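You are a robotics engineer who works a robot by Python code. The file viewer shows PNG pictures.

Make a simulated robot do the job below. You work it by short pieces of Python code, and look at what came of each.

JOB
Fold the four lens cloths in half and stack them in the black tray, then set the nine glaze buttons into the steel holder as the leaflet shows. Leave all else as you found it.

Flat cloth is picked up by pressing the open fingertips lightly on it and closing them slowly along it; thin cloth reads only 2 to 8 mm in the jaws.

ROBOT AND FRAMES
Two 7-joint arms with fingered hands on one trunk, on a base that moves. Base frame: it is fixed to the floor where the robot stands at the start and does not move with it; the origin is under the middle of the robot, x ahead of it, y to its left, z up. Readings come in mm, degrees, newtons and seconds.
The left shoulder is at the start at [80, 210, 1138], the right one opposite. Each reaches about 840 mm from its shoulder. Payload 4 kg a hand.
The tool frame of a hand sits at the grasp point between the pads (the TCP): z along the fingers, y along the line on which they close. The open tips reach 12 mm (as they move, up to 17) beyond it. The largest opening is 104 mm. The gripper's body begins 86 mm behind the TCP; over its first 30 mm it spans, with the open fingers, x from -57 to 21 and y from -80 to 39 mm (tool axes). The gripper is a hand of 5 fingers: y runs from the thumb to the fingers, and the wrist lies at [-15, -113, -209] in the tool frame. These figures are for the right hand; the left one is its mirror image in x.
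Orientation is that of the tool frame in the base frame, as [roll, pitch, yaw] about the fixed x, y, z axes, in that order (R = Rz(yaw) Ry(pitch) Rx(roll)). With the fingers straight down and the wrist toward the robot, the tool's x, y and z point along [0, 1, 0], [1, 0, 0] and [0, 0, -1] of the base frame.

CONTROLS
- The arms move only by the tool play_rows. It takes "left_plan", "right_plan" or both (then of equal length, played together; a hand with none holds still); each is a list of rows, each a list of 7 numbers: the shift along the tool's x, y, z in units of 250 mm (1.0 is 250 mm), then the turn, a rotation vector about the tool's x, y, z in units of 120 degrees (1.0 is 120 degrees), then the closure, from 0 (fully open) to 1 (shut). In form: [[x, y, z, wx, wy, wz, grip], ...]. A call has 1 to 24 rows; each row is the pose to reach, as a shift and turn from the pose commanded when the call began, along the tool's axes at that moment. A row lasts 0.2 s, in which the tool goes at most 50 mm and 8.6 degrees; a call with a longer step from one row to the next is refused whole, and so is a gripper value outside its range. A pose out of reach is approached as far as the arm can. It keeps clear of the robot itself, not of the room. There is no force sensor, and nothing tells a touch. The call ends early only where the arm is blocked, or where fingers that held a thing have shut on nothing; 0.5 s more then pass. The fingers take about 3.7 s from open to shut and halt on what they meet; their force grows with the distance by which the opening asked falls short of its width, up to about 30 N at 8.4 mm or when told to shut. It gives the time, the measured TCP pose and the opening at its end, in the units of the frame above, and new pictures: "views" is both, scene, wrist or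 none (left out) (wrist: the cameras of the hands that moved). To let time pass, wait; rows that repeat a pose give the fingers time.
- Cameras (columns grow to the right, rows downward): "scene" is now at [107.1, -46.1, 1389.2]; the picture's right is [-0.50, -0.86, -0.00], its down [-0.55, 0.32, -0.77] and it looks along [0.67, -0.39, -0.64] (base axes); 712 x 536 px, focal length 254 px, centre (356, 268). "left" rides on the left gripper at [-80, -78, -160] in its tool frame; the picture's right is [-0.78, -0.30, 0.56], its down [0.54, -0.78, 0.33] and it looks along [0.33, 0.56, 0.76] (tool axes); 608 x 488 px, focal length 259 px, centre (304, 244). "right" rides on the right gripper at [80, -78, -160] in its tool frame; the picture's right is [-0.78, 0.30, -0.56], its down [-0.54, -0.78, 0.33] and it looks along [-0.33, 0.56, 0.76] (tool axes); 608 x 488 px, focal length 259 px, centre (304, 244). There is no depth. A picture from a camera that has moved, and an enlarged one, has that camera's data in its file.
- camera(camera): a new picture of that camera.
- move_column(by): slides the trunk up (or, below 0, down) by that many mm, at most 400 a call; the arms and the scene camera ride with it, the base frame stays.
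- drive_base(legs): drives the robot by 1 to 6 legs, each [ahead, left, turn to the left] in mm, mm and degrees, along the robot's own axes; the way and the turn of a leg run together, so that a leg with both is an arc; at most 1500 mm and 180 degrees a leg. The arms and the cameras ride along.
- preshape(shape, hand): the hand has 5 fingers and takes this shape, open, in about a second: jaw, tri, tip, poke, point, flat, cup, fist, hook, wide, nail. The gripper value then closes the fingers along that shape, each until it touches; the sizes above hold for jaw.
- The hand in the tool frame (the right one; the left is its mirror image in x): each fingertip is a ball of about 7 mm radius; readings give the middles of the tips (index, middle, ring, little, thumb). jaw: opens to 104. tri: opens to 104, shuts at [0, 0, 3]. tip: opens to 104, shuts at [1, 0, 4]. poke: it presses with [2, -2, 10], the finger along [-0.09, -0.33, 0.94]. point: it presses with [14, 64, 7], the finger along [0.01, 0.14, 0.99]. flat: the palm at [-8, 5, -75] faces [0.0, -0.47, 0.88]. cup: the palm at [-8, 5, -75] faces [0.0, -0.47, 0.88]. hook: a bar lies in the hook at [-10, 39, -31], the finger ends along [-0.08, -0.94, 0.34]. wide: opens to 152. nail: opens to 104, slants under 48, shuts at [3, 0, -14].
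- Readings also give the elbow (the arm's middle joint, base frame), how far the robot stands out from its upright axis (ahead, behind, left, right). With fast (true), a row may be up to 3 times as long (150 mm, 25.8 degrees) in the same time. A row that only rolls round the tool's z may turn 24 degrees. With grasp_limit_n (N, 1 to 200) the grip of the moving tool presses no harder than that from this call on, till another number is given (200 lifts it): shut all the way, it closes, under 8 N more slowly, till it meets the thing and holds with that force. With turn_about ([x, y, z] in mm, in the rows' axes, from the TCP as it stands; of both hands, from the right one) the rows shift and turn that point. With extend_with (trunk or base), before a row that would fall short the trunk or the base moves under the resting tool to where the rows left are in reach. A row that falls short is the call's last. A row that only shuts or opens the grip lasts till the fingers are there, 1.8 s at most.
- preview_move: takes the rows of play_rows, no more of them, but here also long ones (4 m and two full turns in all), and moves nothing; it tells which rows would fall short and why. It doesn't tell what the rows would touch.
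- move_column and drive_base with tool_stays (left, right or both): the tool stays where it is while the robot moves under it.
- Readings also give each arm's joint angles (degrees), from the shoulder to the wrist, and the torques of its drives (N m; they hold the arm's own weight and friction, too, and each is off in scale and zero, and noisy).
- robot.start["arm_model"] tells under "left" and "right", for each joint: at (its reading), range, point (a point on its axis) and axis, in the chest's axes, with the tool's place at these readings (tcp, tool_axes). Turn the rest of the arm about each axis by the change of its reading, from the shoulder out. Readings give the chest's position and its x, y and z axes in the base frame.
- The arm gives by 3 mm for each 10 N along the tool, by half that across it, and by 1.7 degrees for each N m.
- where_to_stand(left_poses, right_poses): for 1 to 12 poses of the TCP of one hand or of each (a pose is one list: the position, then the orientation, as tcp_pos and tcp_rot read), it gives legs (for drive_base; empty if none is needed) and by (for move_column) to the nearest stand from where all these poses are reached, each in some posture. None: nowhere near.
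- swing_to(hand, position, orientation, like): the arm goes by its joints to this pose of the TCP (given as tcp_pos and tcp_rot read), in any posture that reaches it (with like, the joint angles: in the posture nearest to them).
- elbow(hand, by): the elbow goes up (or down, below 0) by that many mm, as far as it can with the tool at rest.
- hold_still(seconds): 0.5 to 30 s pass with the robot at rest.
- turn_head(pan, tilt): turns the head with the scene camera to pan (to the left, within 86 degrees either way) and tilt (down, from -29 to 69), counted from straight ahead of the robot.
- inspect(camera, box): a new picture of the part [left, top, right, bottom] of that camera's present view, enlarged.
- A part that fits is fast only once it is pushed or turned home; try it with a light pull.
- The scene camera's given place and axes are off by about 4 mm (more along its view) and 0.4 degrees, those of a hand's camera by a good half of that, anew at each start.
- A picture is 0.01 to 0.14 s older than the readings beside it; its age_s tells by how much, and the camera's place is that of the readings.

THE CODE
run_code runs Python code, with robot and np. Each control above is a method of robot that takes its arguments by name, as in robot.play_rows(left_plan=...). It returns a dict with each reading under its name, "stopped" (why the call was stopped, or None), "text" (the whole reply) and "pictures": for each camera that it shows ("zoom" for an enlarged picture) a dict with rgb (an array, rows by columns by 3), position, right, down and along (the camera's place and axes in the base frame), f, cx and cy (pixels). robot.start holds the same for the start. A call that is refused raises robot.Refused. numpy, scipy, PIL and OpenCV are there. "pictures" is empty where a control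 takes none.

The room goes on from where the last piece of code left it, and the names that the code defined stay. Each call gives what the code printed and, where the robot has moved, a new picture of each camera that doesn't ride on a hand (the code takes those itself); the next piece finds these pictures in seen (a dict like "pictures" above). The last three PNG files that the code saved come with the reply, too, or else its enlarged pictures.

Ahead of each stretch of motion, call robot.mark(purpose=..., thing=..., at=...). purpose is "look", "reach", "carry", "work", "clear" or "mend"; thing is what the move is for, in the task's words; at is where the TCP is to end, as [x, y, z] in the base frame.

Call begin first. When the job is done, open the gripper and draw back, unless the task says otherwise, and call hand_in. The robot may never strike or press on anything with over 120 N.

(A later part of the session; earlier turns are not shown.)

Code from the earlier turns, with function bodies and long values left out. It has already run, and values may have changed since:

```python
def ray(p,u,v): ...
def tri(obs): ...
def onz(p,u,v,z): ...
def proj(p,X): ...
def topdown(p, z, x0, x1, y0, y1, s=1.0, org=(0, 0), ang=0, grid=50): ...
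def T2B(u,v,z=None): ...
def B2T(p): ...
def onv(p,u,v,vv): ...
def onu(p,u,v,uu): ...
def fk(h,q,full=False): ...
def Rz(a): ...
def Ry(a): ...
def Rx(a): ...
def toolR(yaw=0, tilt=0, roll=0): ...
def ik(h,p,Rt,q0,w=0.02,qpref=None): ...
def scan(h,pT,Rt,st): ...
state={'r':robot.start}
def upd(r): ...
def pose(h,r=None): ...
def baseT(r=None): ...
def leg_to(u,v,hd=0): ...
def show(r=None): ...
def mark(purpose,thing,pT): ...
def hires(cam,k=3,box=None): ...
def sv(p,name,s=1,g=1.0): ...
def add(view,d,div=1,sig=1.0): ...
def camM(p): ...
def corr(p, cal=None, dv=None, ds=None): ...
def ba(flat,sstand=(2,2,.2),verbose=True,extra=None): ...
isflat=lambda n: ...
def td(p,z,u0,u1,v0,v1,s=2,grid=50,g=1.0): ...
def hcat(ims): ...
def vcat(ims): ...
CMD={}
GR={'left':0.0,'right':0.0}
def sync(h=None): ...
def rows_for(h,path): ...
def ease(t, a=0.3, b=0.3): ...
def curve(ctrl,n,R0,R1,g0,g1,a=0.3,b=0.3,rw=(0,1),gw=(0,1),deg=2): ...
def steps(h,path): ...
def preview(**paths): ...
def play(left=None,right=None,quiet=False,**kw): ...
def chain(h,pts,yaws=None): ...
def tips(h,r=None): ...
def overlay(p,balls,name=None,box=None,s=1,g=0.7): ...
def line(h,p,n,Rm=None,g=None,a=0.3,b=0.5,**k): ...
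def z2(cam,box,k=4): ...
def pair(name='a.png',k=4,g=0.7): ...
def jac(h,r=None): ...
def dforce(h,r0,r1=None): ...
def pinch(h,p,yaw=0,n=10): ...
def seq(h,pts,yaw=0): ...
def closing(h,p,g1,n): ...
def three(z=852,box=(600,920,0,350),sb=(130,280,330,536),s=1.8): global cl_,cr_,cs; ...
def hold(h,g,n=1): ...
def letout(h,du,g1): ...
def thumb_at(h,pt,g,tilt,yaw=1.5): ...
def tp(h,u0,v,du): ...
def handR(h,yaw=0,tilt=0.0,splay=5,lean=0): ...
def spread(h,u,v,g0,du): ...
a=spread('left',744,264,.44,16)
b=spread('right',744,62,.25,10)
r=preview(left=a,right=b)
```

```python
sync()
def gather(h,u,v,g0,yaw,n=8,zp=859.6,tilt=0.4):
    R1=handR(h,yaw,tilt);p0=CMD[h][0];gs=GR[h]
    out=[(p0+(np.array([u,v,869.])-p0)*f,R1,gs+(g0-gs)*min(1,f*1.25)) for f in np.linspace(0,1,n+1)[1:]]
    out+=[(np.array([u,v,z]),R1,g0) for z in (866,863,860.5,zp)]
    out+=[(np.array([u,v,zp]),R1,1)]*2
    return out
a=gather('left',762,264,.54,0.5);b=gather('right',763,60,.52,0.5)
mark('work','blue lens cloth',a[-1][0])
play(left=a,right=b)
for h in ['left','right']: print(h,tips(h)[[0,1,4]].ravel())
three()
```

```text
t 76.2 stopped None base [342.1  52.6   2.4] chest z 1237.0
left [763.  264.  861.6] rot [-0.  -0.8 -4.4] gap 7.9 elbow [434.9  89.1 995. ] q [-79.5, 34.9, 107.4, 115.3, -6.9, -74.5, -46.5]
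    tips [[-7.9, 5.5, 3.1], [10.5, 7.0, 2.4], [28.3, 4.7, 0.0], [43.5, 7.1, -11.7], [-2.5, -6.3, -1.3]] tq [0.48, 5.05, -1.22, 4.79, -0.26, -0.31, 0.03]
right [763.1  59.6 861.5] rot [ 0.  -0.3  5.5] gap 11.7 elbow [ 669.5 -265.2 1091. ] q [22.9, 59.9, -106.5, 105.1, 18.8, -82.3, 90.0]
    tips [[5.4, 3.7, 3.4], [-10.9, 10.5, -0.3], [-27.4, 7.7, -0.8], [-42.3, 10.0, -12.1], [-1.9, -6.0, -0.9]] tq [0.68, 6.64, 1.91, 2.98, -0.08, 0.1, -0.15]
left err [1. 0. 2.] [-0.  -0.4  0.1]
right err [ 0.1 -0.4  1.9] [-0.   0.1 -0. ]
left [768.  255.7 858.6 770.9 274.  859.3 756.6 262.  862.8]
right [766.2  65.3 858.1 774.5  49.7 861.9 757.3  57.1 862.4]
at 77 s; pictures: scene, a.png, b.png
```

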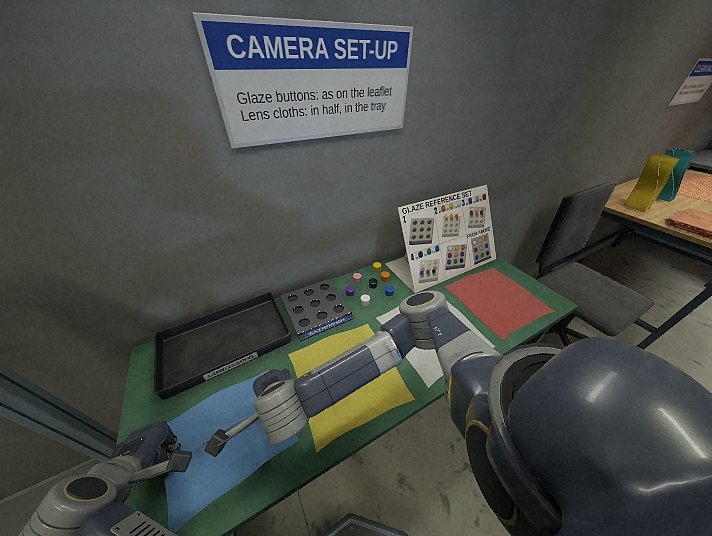

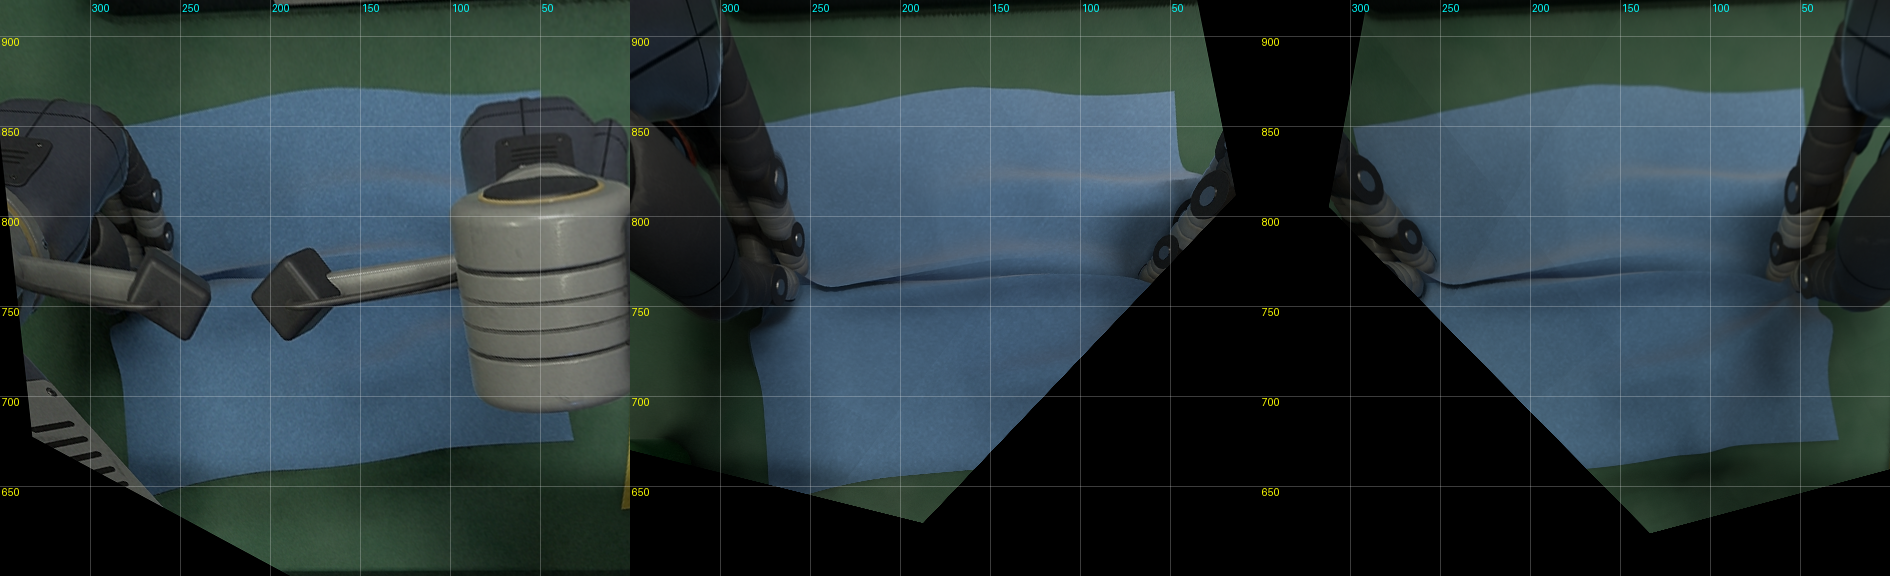

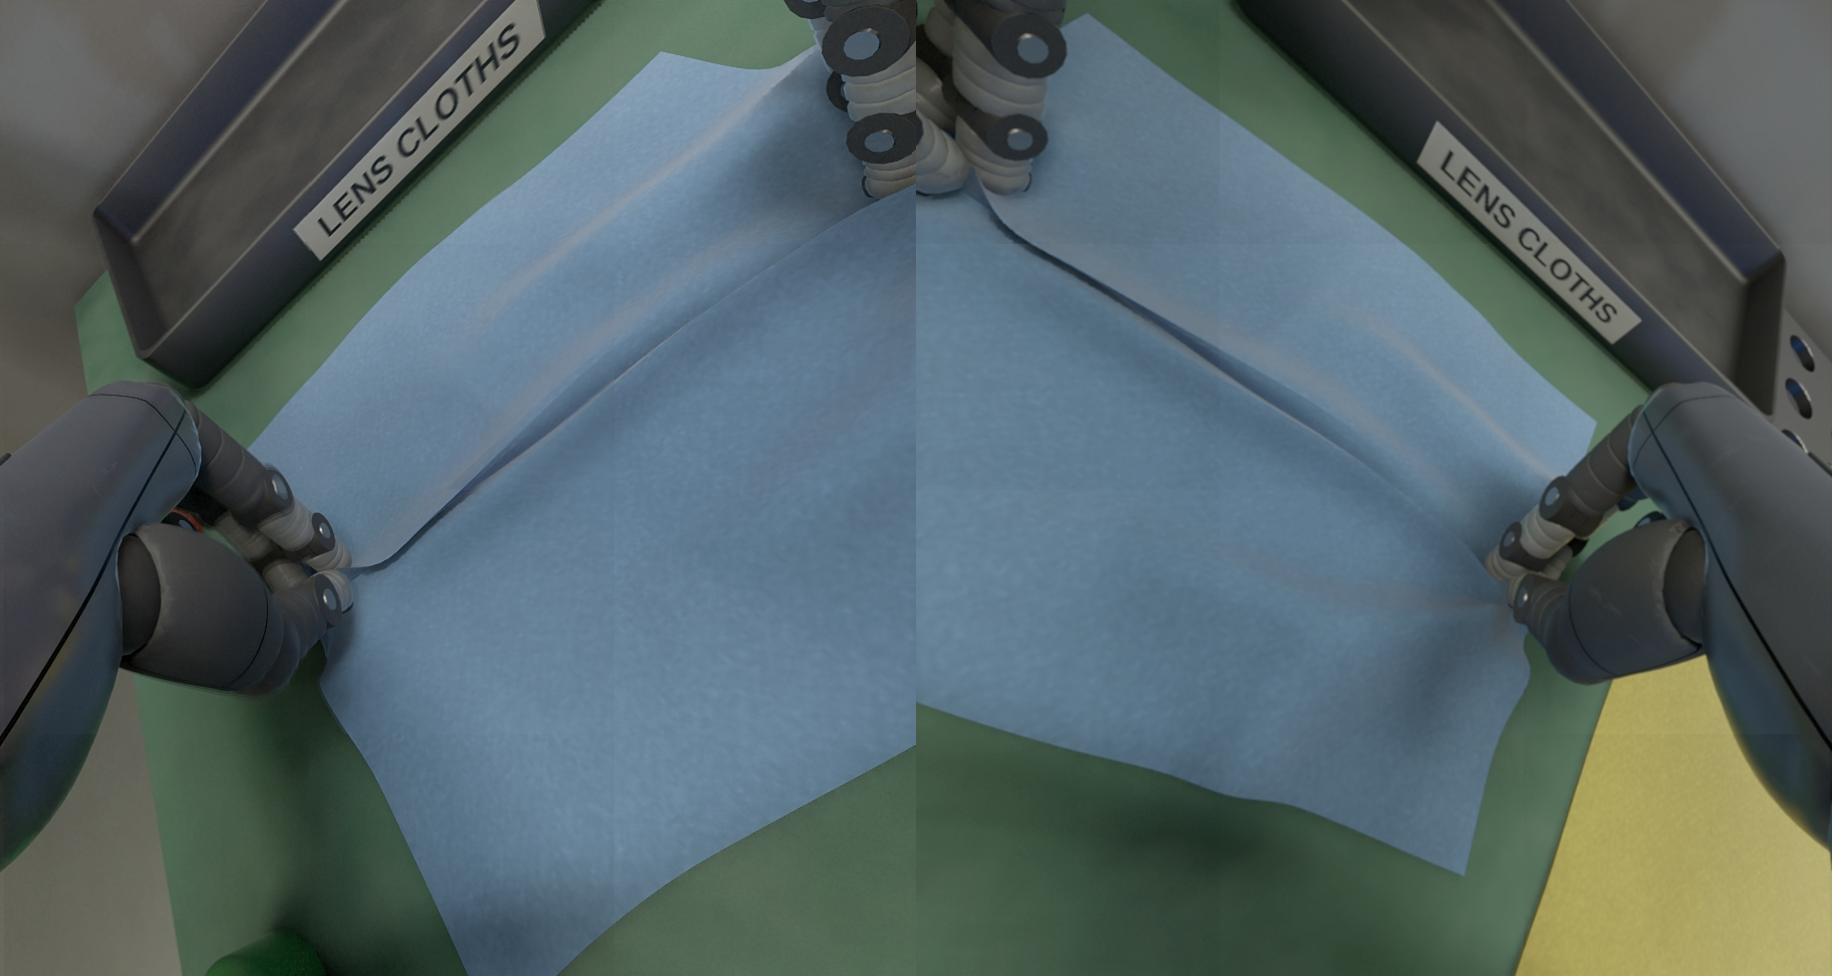

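```python
def move2(h,ctrl,n,R1,g1,a=.3,b=.4,**k):
    return curve([CMD[h][0]]+list(ctrl),n,CMD[h][1],R1,GR[h],g1,a,b,**k)
mark('mend','blue lens cloth',(684,258,878))
pa={}
for h,tg in [('left',[684,258,878]),('right',[712,54,878])]:
    p,Rm=CMD[h]
    pre=[(p+[0,0,2],Rm,.85),(p+[0,0,4],Rm,.75),(p+[0,0,6],Rm,.7),(p+[0,0,10],Rm,.62)]
    pa[h]=pre+curve([pre[-1][0],p+[0,0,40],np.array(tg)+[0,0,25],tg],8,Rm,handR(h,7,0.5),.62,.53,.2,.4,gw=(0,.4))
r=preview(**pa)
if 'every row is in reach' in r['text']:
    play(**pa);three(box=(590,910,0,350))
```

```text
{'left': array([16.8,  1. ]), 'right': array([13.3,  1. ])} every row is in reach
left fingertips at the last pose, as now bent (base frame): [[734.0, -22.0, 873.0], [735.0, -5.0, 876.0], [741.0, 13.0, 878.0], [746.0, 27.0, 890.0], [724.0, -15.0, 877.0]]
right fingertips at the last pose, as now bent (base frame): [[684.0, -208.0, 874.0], [690.0, -225.0, 875.0], [677.0, -241.0, 878.0], [677.0, -255.0, 890.0], [678.0, -217.0, 879.0]]
t 80.0 stopped None base [342.1  52.5   2.4] chest z 1236.1
left [684.5 258.5 877.4] rot [ 0.2 -0.6  2.1] gap 48.0 elbow [ 394.3   23.4 1058. ] q [-93.2, 51.3, 128.7, 130.7, -7.2, -68.9, -55.8]
    tips [[-6.4, 30.6, 3.9], [10.7, 32.4, 3.9], [27.8, 31.6, 0.1], [41.6, 34.4, -12.6], [-0.3, -30.9, 2.9]] tq [-0.12, 7.36, -2.63, 7.6, 0.76, 0.55, 0.13]
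right [712.1  53.6 877.8] rot [ 0.3 -0.5 11.9] gap 48.1 elbow [ 665.2 -278.8 1095. ] q [26.1, 60.5, -111.4, 116.3, 16.7, -85.3, 90.4]
    tips [[5.7, 30.4, 4.4], [-11.7, 31.2, 4.1], [-28.2, 31.2, 0.0], [-42.9, 34.1, -11.6], [-0.1, -32.5, 2.9]] tq [-0.52, 6.36, 2.69, 3.7, -0.64, -0.12, -0.08]
left err [ 0.5  0.5 -0.6] [ 0.2 -0.1  0.1]
right err [ 0.1 -0.4 -0.2] [ 0.2  0.  -0.1]
at 80 s; pictures: scene, a.png, b.png
```

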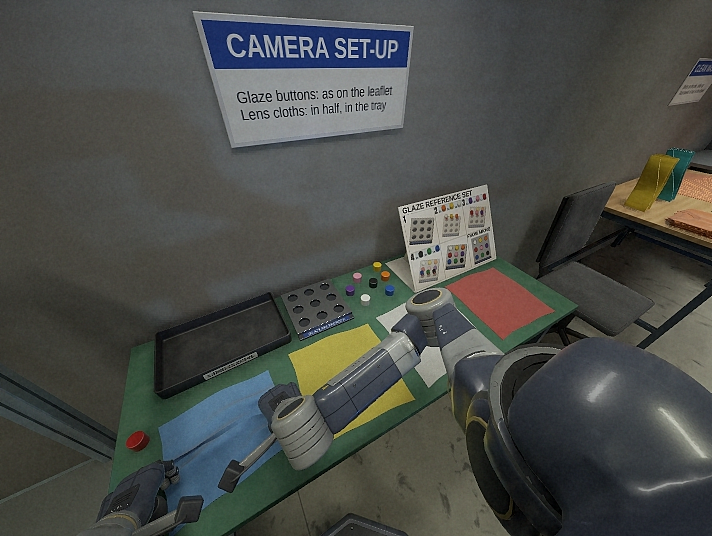

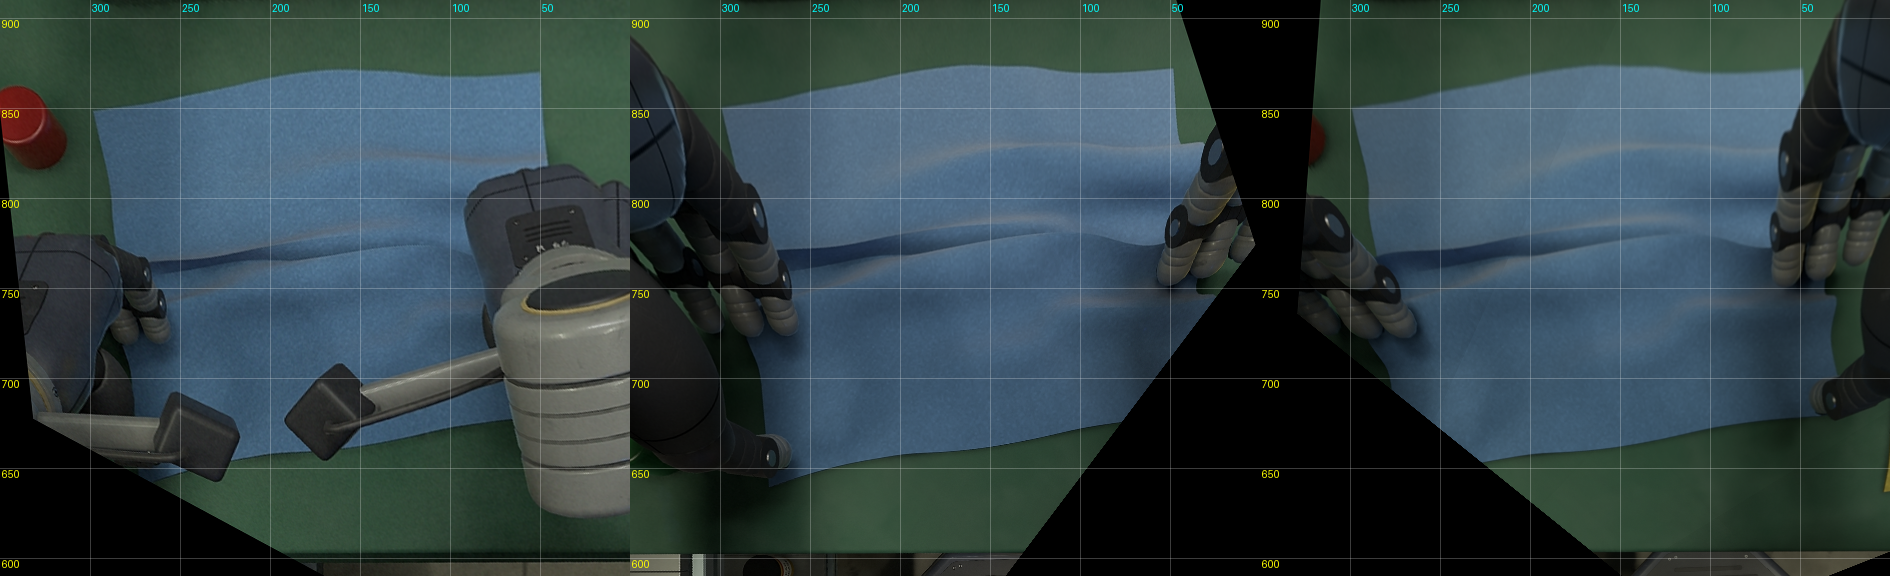

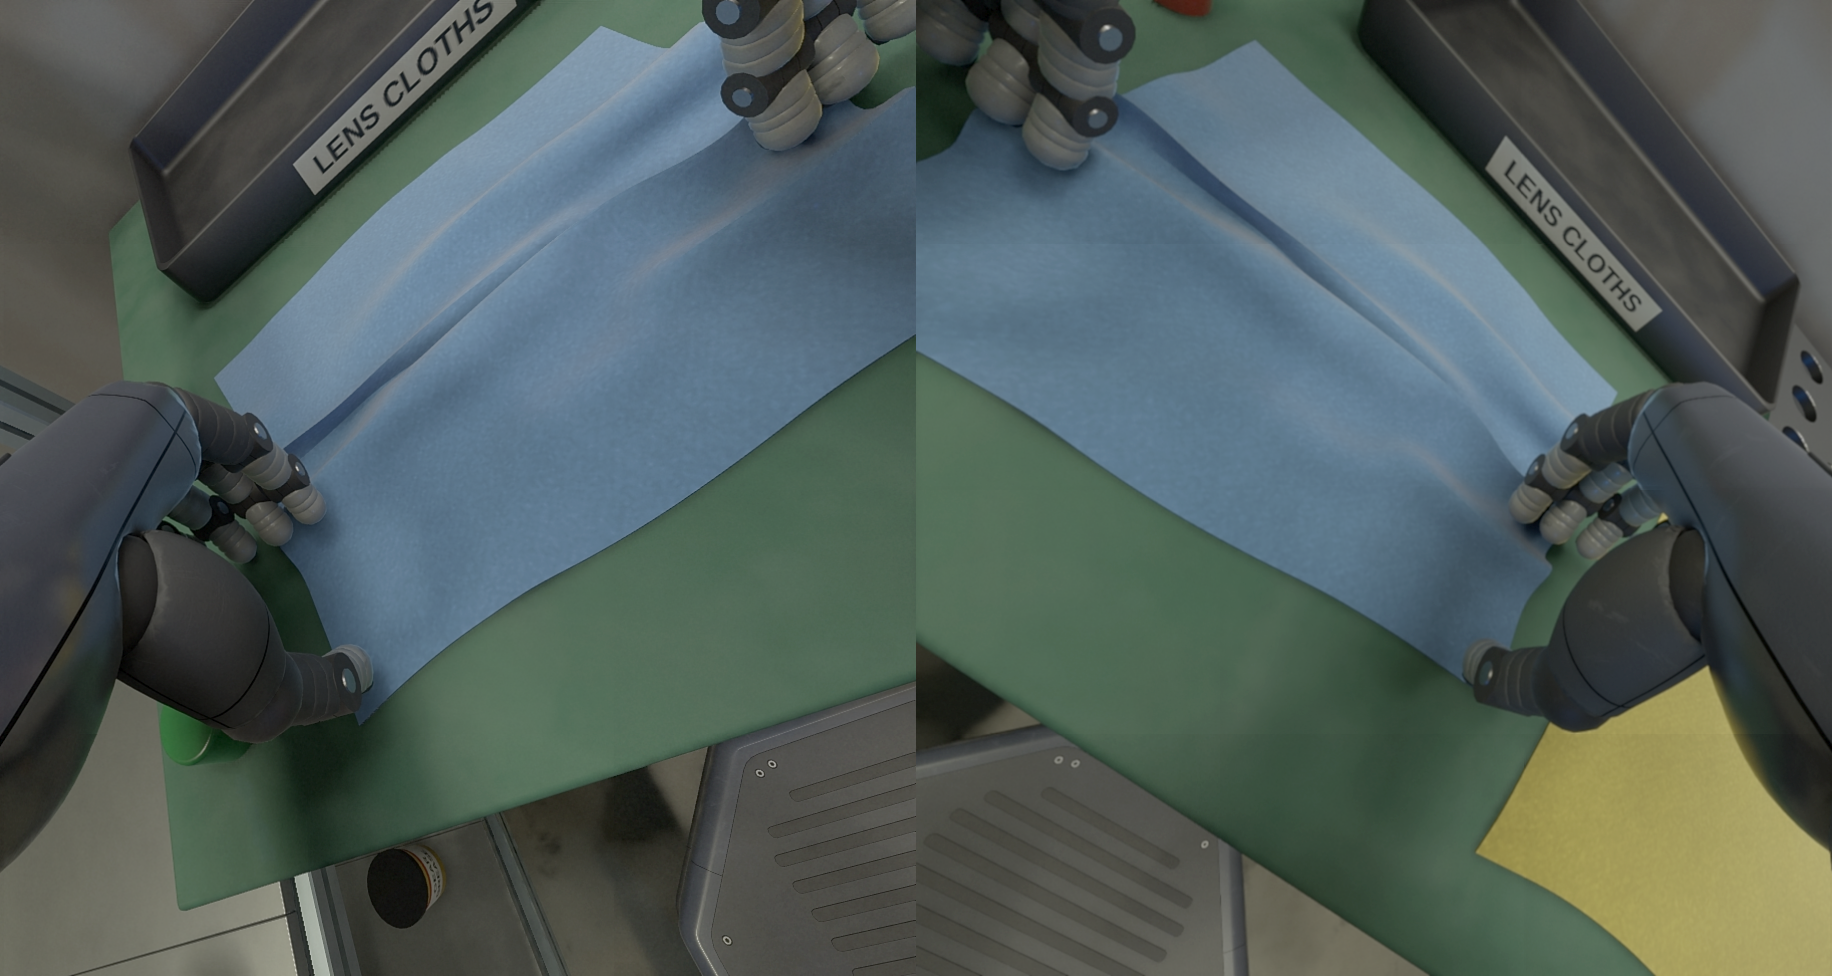

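```python
sync()
def press_shut(h,u,v,yaw,zp=859.6,tilt=0.5):
    R1=handR(h,yaw,tilt);g0=GR[h];p0=CMD[h][0]
    out=[(np.array([(u+p0[0])/2,(v+p0[1])/2,(p0[2]+868)/2]),R1,g0)]+[(np.array([u,v,z]),R1,g0) for z in (868,864,861,zp)]
    return out+[(np.array([u,v,zp]),R1,1)]*2
mark('work','blue lens cloth',(684,257,860))
play(left=press_shut('left',684,257,7),right=press_shut('right',719,53,7))
for h in ['left','right']: print(h,tips(h)[[0,1,4]].ravel())
three(box=(590,910,0,350))
```

```text
STOPPED time_s: 84.6
left_tcp_pos: [730.0, -14.0, 862.7]
left_tcp_rot: [179.6, 0.2, 70.4]
left_finger_gap: 0.0
left_shape: jaw
left_fingertips: [[-6.0, 1.6, 3.9], [11.6, 1.4, 3.1], [27.6, 0.4, 0.1], [42.4, 1.5, -12.0], [2.2, -3.2, 3.0]]
left_joint angles: [-91.1, 53.6, 131.3, 128.5, -5.1, -66.4, -60.5]
left_joint torques: [-0.12, 6.74, -2.3, 6.42, 1.01, 0.53, 0.05]
left_elbow: [381.0, -135.0, 1069.0]
right_tcp_pos: [689.6, -217.3, 865.3]
right_tcp_rot: [179.1, 0.2, 80.2]
right_finger_gap: 0.0
right_shape: jaw
right_fingertips: [[6.4, 1.7, 4.8], [-10.5, -2.7, 3.7], [-28.1, -0.3, 0.0], [-41.9, 0.4, -12.5], [1.4, -10.1, 2.1]]
right_joint angles: [26.0, 60.6, -113.0, 113.6, 15.6, -82.6, 90.9]
right_joint torques: [0.19, 6.07, 0.87, 2.85, 0.02, -0.09, -0.15]
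right_elbow: [516.0, -505.0, 1097.0]
left joints allow a turn about the tool's z of: [60.0, -40.0]
right joints allow a turn about the tool's z of: [90.0, -70.0]
trunk travel left (down, up): [-612.0, 228.0]
robot x, y, heading: [337.3, -77.7, -19.3]
stands out: [420.0, 270.0, 280.0, 410.0]
chest position: [339.3, -79.4, 1236.8]
chest axes: [[0.9427, -0.3336, -0.0016], [0.3336, 0.9427, 0.0006], [0.0013, -0.0011, 1.0]]
head pan, tilt: [-30.2, 39.4]
stopped in row 6 (left hand): the held thing left the tool; the commanded pose is now the measured one
t 84.6 stopped stopped in row 6 (left hand): the held thing left the tool; the commanded pose is now the measured one base [342.1  52.5   2.4] chest z 1236.8
left [683.4 256.9 862.7] rot [-0.2 -0.4  2.1] gap 0.0 elbow [ 403.9   15.4 1069. ] q [-91.1, 53.6, 131.3, 128.5, -5.1, -66.4, -60.5]
    tips [[-6.0, 1.6, 3.9], [11.6, 1.4, 3.1], [27.6, 0.4, 0.1], [42.4, 1.5, -12.0], [2.2, -3.2, 3.0]] tq [-0.12, 6.74, -2.3, 6.42, 1.01, 0.53, 0.05]
right [721.1  53.1 865.3] rot [-0.1 -0.9 11.9] gap 0.0 elbow [ 666.2 -278.4 1097. ] q [26.0, 60.6, -113.0, 113.6, 15.6, -82.6, 90.9]
    tips [[6.4, 1.7, 4.8], [-10.5, -2.7, 3.7], [-28.1, -0.3, 0.0], [-41.9, 0.4, -12.5], [1.4, -10.1, 2.1]] tq [0.19, 6.07, 0.87, 2.85, 0.02, -0.09, -0.15]
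left err [0. 0. 0.] [0. 0. 0.]
right err [0. 0. 0.] [0. 0. 0.]
left [685.3 251.  858.8 684.4 268.5 859.6 680.2 259.  859.7]
right [721.5  59.7 860.5 720.7  42.2 861.6 710.9  52.4 863. ]
at 87 s; pictures: scene, a.png, b.png
```

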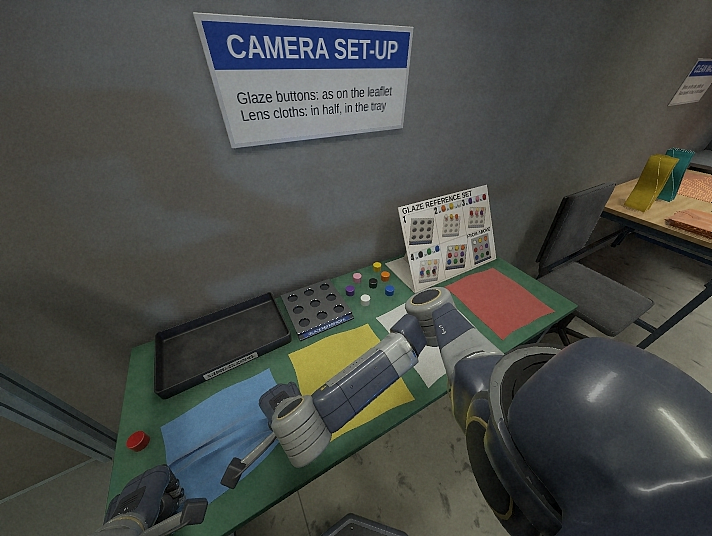

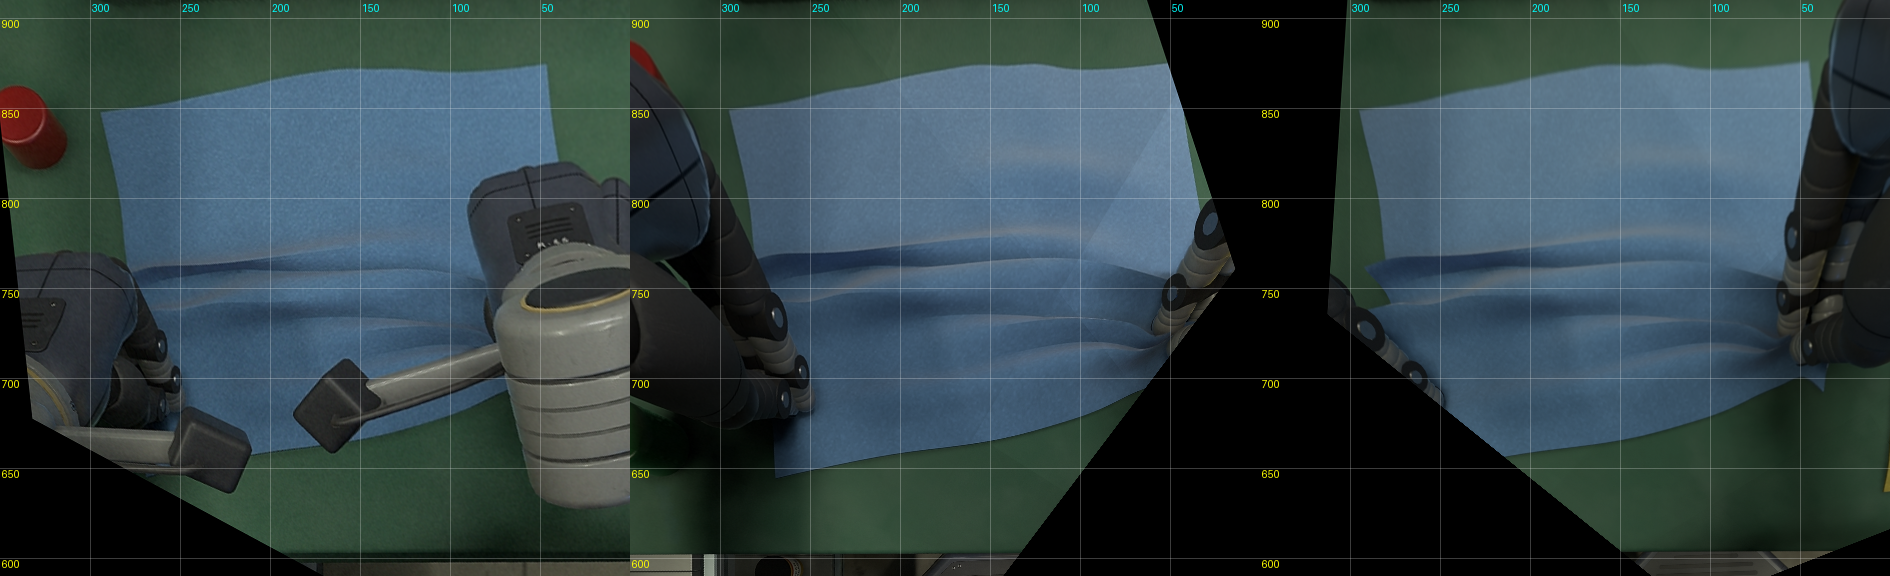

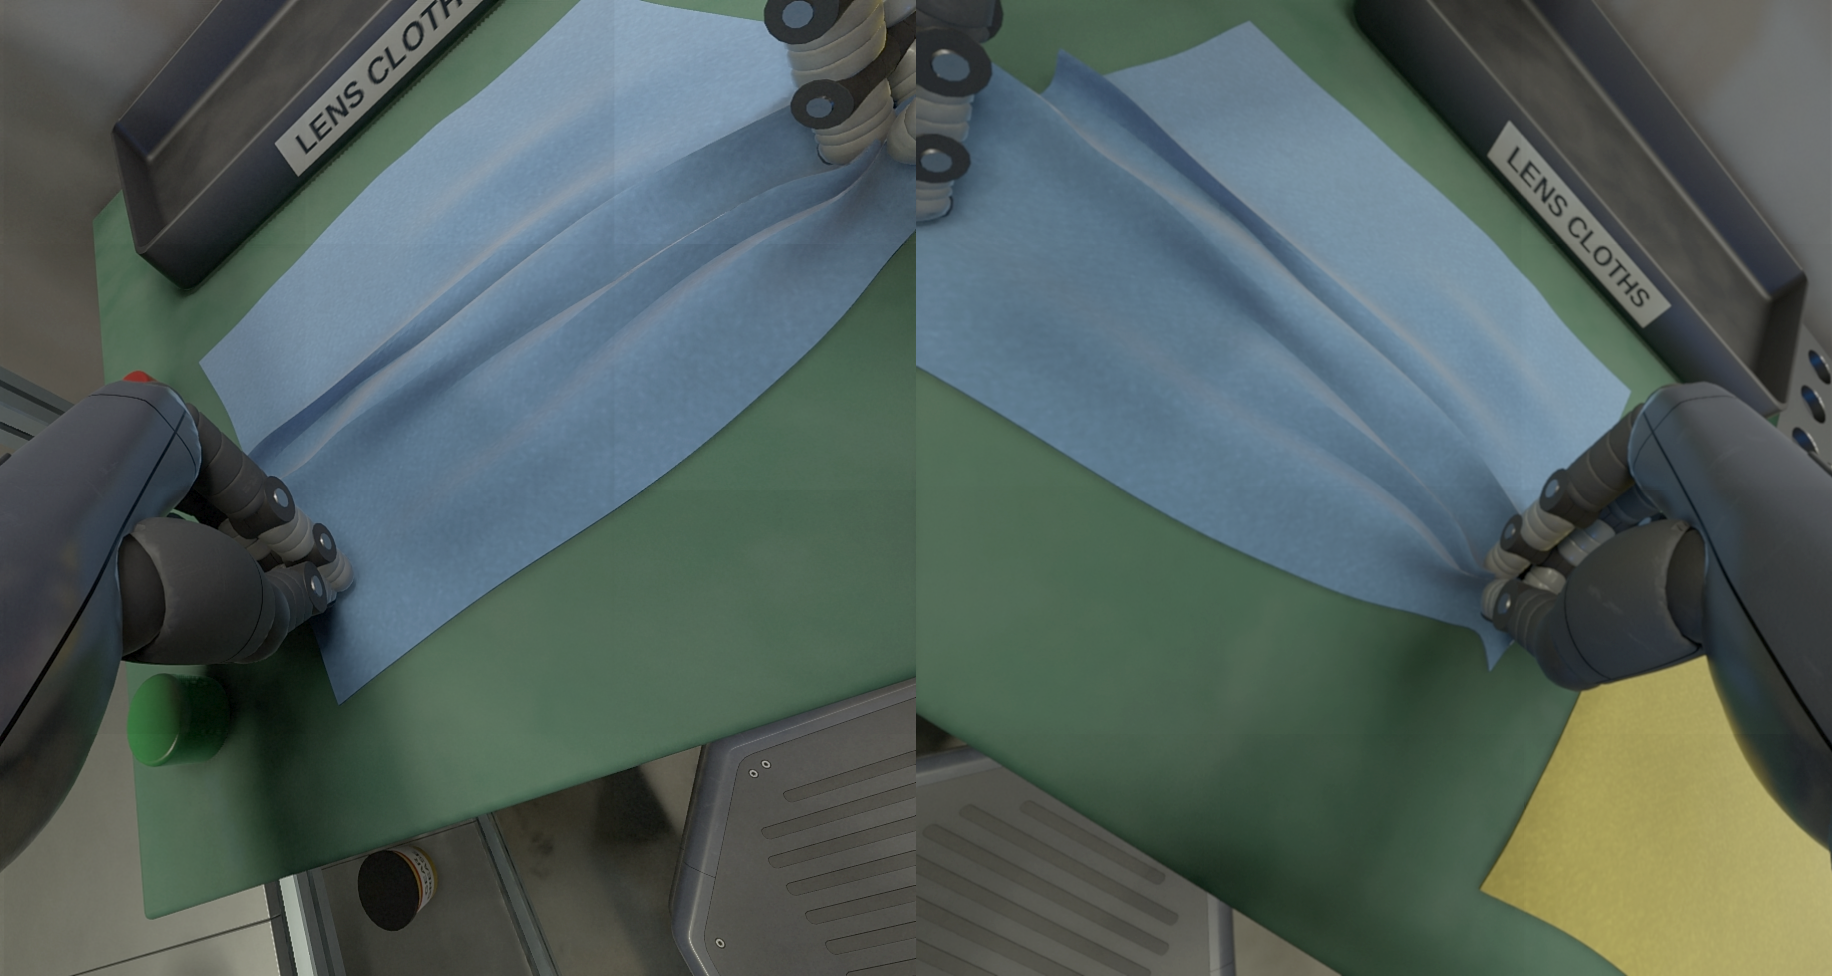

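```python
GR['left']=GR['right']=1.0
h='left';R1=handR(h,7,0.5);g0=0.28
u,v=700,256
pth=[(np.array([683.5,257,868.]),R1,1.0)]+[(np.array([683.5+(u-683.5)*f,v,871.]),R1,max(g0,1-f*1.0)) for f in np.linspace(0,1,15)[1:]]
pth+=[(np.array([u,v,z]),R1,g0) for z in (867,863,860,858.6)]
mark('mend','blue lens cloth',(u,v,860))
r0=state['r']
play(left=pth)
print(tips(h)[[0,1,4]].ravel())
mark('work','blue lens cloth',(u,v,860))
play(left=[(CMD[h][0],R1,g) for g in np.linspace(g0,1,13)[1:]])
print(tips(h)[[0,1,4]].ravel())
three(box=(590,910,0,350))
```

```text
t 91.4 stopped None base [342.1  52.5   2.4] chest z 1237.1
left [700.7 255.8 862.5] rot [ 0.4 -1.   2.1] gap 67.5 elbow [ 411.7   17.5 1066. ] q [-89.1, 53.0, 127.6, 126.0, -7.6, -65.0, -59.0]
    tips [[-6.0, 41.8, 4.0], [10.3, 44.4, 3.8], [27.8, 39.8, 0.3], [42.6, 41.0, -12.3], [1.0, -38.3, 3.4]] tq [0.64, 6.79, -1.21, 3.2, -0.19, 0.12, 0.08]
right [720.8  53.  865.5] rot [-0.1 -1.  11.9] gap 0.0 elbow [ 666.2 -278.4 1097. ] q [26.1, 60.6, -113.1, 113.5, 15.5, -82.5, 91.0]
    tips [[6.1, 2.8, 3.6], [-10.5, -2.7, 3.7], [-28.1, -0.3, 0.0], [-41.9, 0.4, -12.5], [1.4, -9.4, 1.3]] tq [0.11, 5.75, 1.05, 2.97, 0.23, -0.12, -0.22]
left err [ 0.7 -0.2  3.9] [ 0.4 -0.5  0.1]
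[742.7 251.4 859.2 744.7 267.7 859.5 662.4 255.4 858.4]
t 95.2 stopped None base [342.2  52.6   2.4] chest z 1237.0
left [701.7 254.1 862.5] rot [ 0.1 -1.2  2.1] gap 10.3 elbow [ 411.7   17.5 1067. ] q [-89.2, 53.0, 127.6, 126.0, -7.2, -65.0, -59.0]
    tips [[-2.2, 13.3, 3.2], [10.6, 10.2, 0.6], [27.3, 9.4, -0.2], [42.1, 11.0, -11.7], [0.2, 2.5, -1.5]] tq [0.69, 6.01, -0.04, 4.93, -0.96, 0.74, -0.16]
right [720.8  52.7 865.6] rot [-0.1 -0.9 11.9] gap 0.0 elbow [ 666.2 -278.4 1097. ] q [26.0, 60.6, -113.1, 113.6, 15.5, -82.6, 91.0]
    tips [[6.1, 2.8, 3.6], [-10.5, -2.7, 3.7], [-28.1, -0.3, 0.0], [-41.9, 0.4, -12.5], [1.4, -9.4, 1.3]] tq [-0.16, 5.61, 1.26, 2.4, 0.2, -0.25, -0.26]
left err [ 1.7 -1.9  3.9] [ 0.1 -0.7  0.1]
[715.1 252.3 859.6 711.5 265.  862.1 704.2 254.3 864.1]
at 95 s; pictures: scene, a.png, b.png
```

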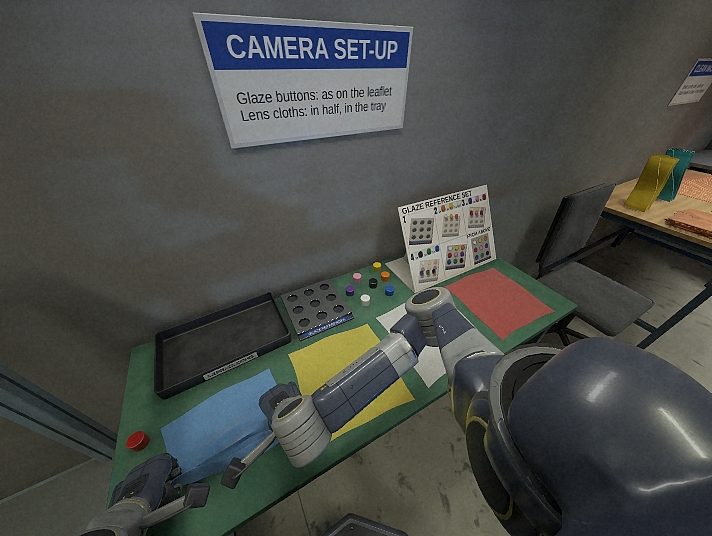

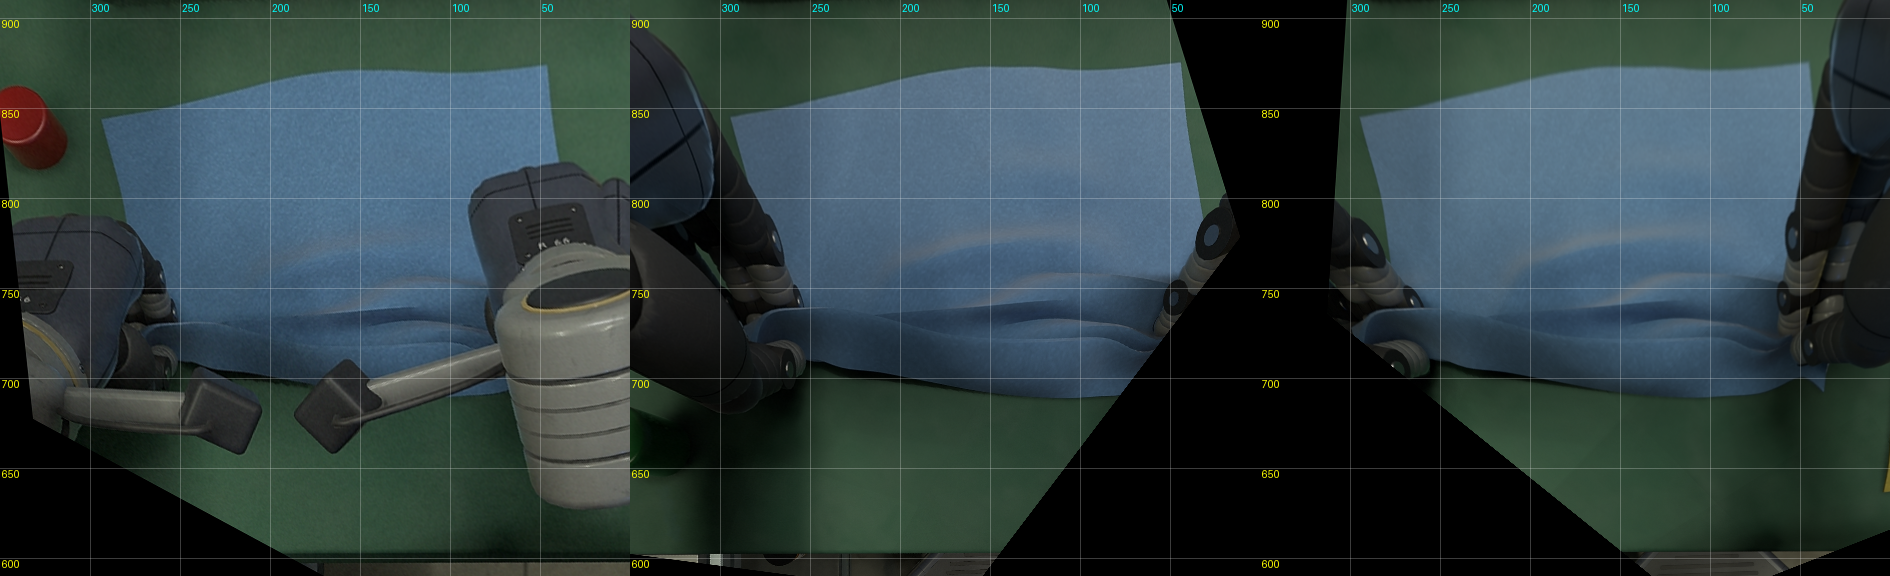

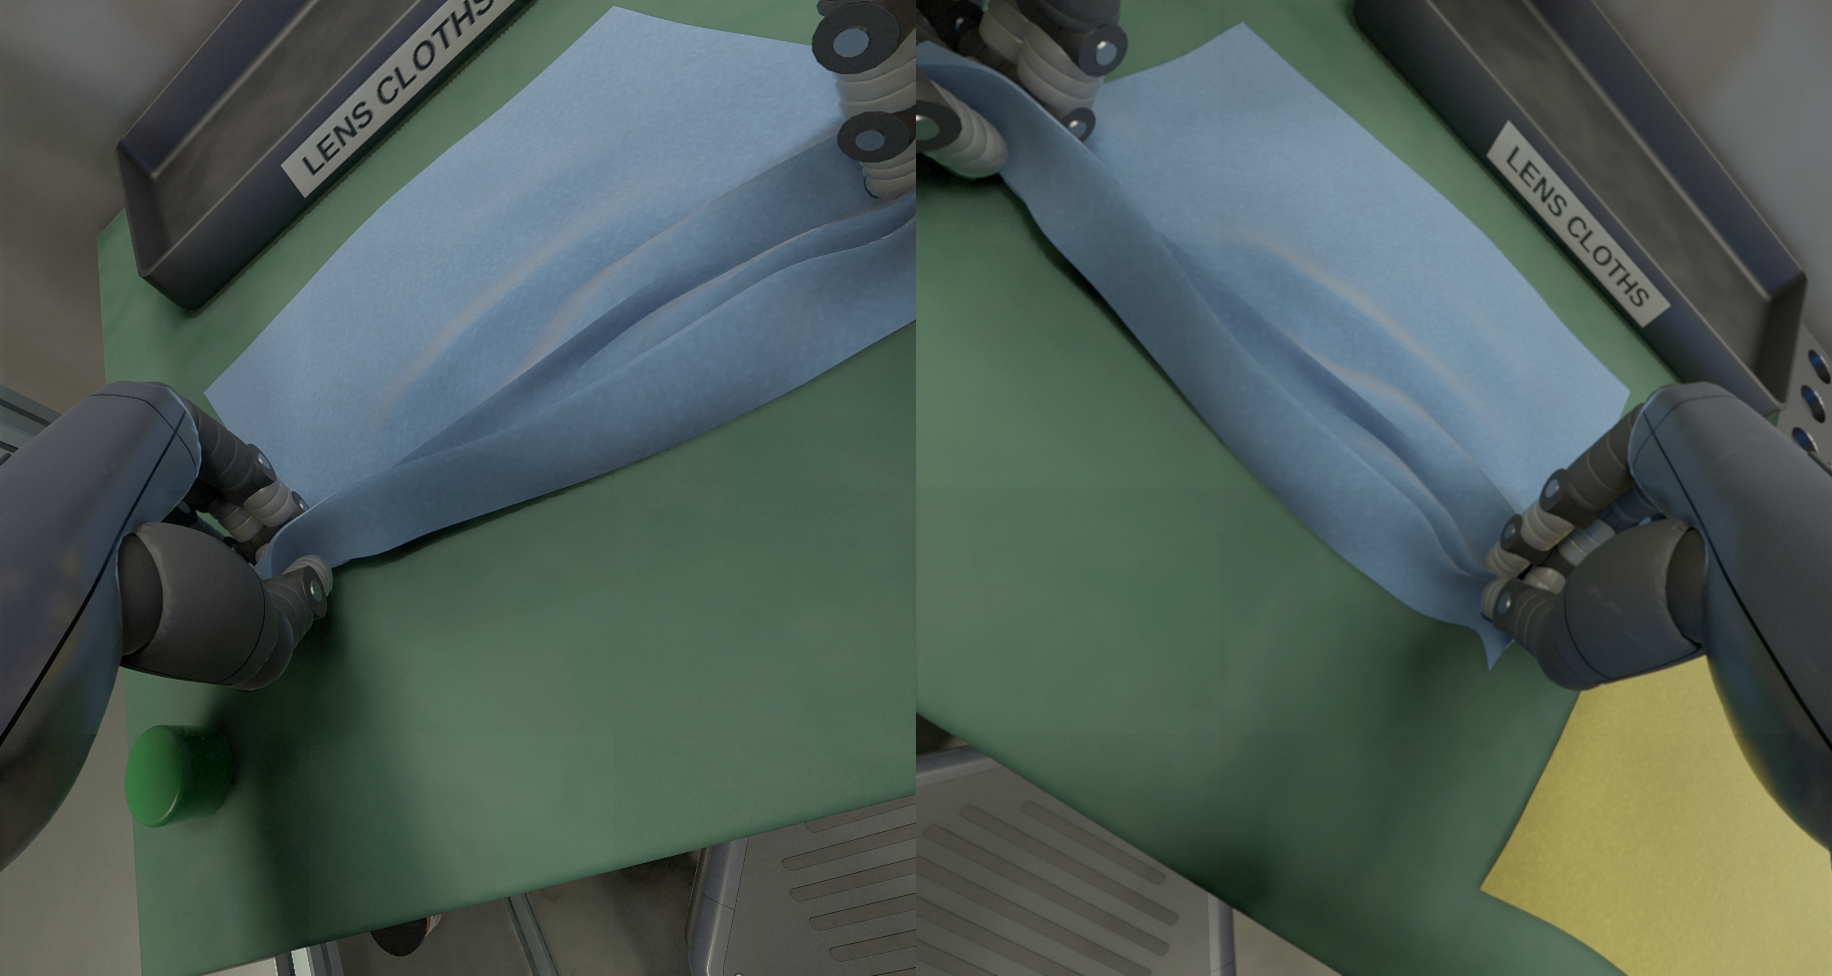

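```python
def unroll(h,du,g1,zp=858.8,n=19):
    p0,Rm=CMD[h];d=Rm[:,1].copy();d[2]=0
    out=[(np.array([p0[0],p0[1],zp]),Rm,.93)]
    for i in range(1,n+1):
        f=i/n;out.append((np.array([p0[0],p0[1],zp])+d*du*f,Rm,.93+(g1-.93)*min(1,f*1.08)))
    q=out[-1][0]
    return out+[(np.array([q[0],q[1],z]),Rm,g1) for z in (862,867,874,880)]
a=unroll('left',-18,0);b=unroll('right',-32,0.2,859.5)
mark('mend','blue lens cloth',a[-1][0])
play(left=a,right=b)
three(box=(590,910,0,350))
```

```text
t 100.4 stopped None base [342.1  52.6   2.4] chest z 1236.2
left [682.4 255.2 879.8] rot [ 0.3 -0.7  2.1] gap 103.5 elbow [ 401.9   12.5 1074. ] q [-91.5, 54.9, 128.8, 131.4, -7.9, -67.8, -59.4]
    tips [[-5.2, 59.6, 3.1], [10.7, 59.0, 4.7], [28.0, 58.9, 1.1], [42.5, 56.3, -18.2], [-0.9, -59.5, 1.8]] tq [0.38, 7.33, -2.5, 6.71, 0.91, 0.45, 0.1]
right [688.8  46.1 878.4] rot [-0.2 -0.7 12. ] gap 83.8 elbow [ 663.  -278.6 1091. ] q [26.5, 59.5, -114.6, 120.1, 13.9, -88.9, 93.1]
    tips [[6.1, 47.5, 4.0], [-11.5, 48.5, 3.9], [-26.6, 49.2, 0.6], [-42.7, 47.3, -14.0], [-0.5, -49.0, 3.0]] tq [-0.13, 6.2, 2.23, 3.04, -0.65, -0.02, -0.15]
left err [ 0.4 -0.2 -0.2] [ 0.3 -0.2  0.1]
right err [-1.  -0.3 -1.6] [-0.1  0.2  0.1]
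at 100 s; pictures: scene, a.png, b.png
```

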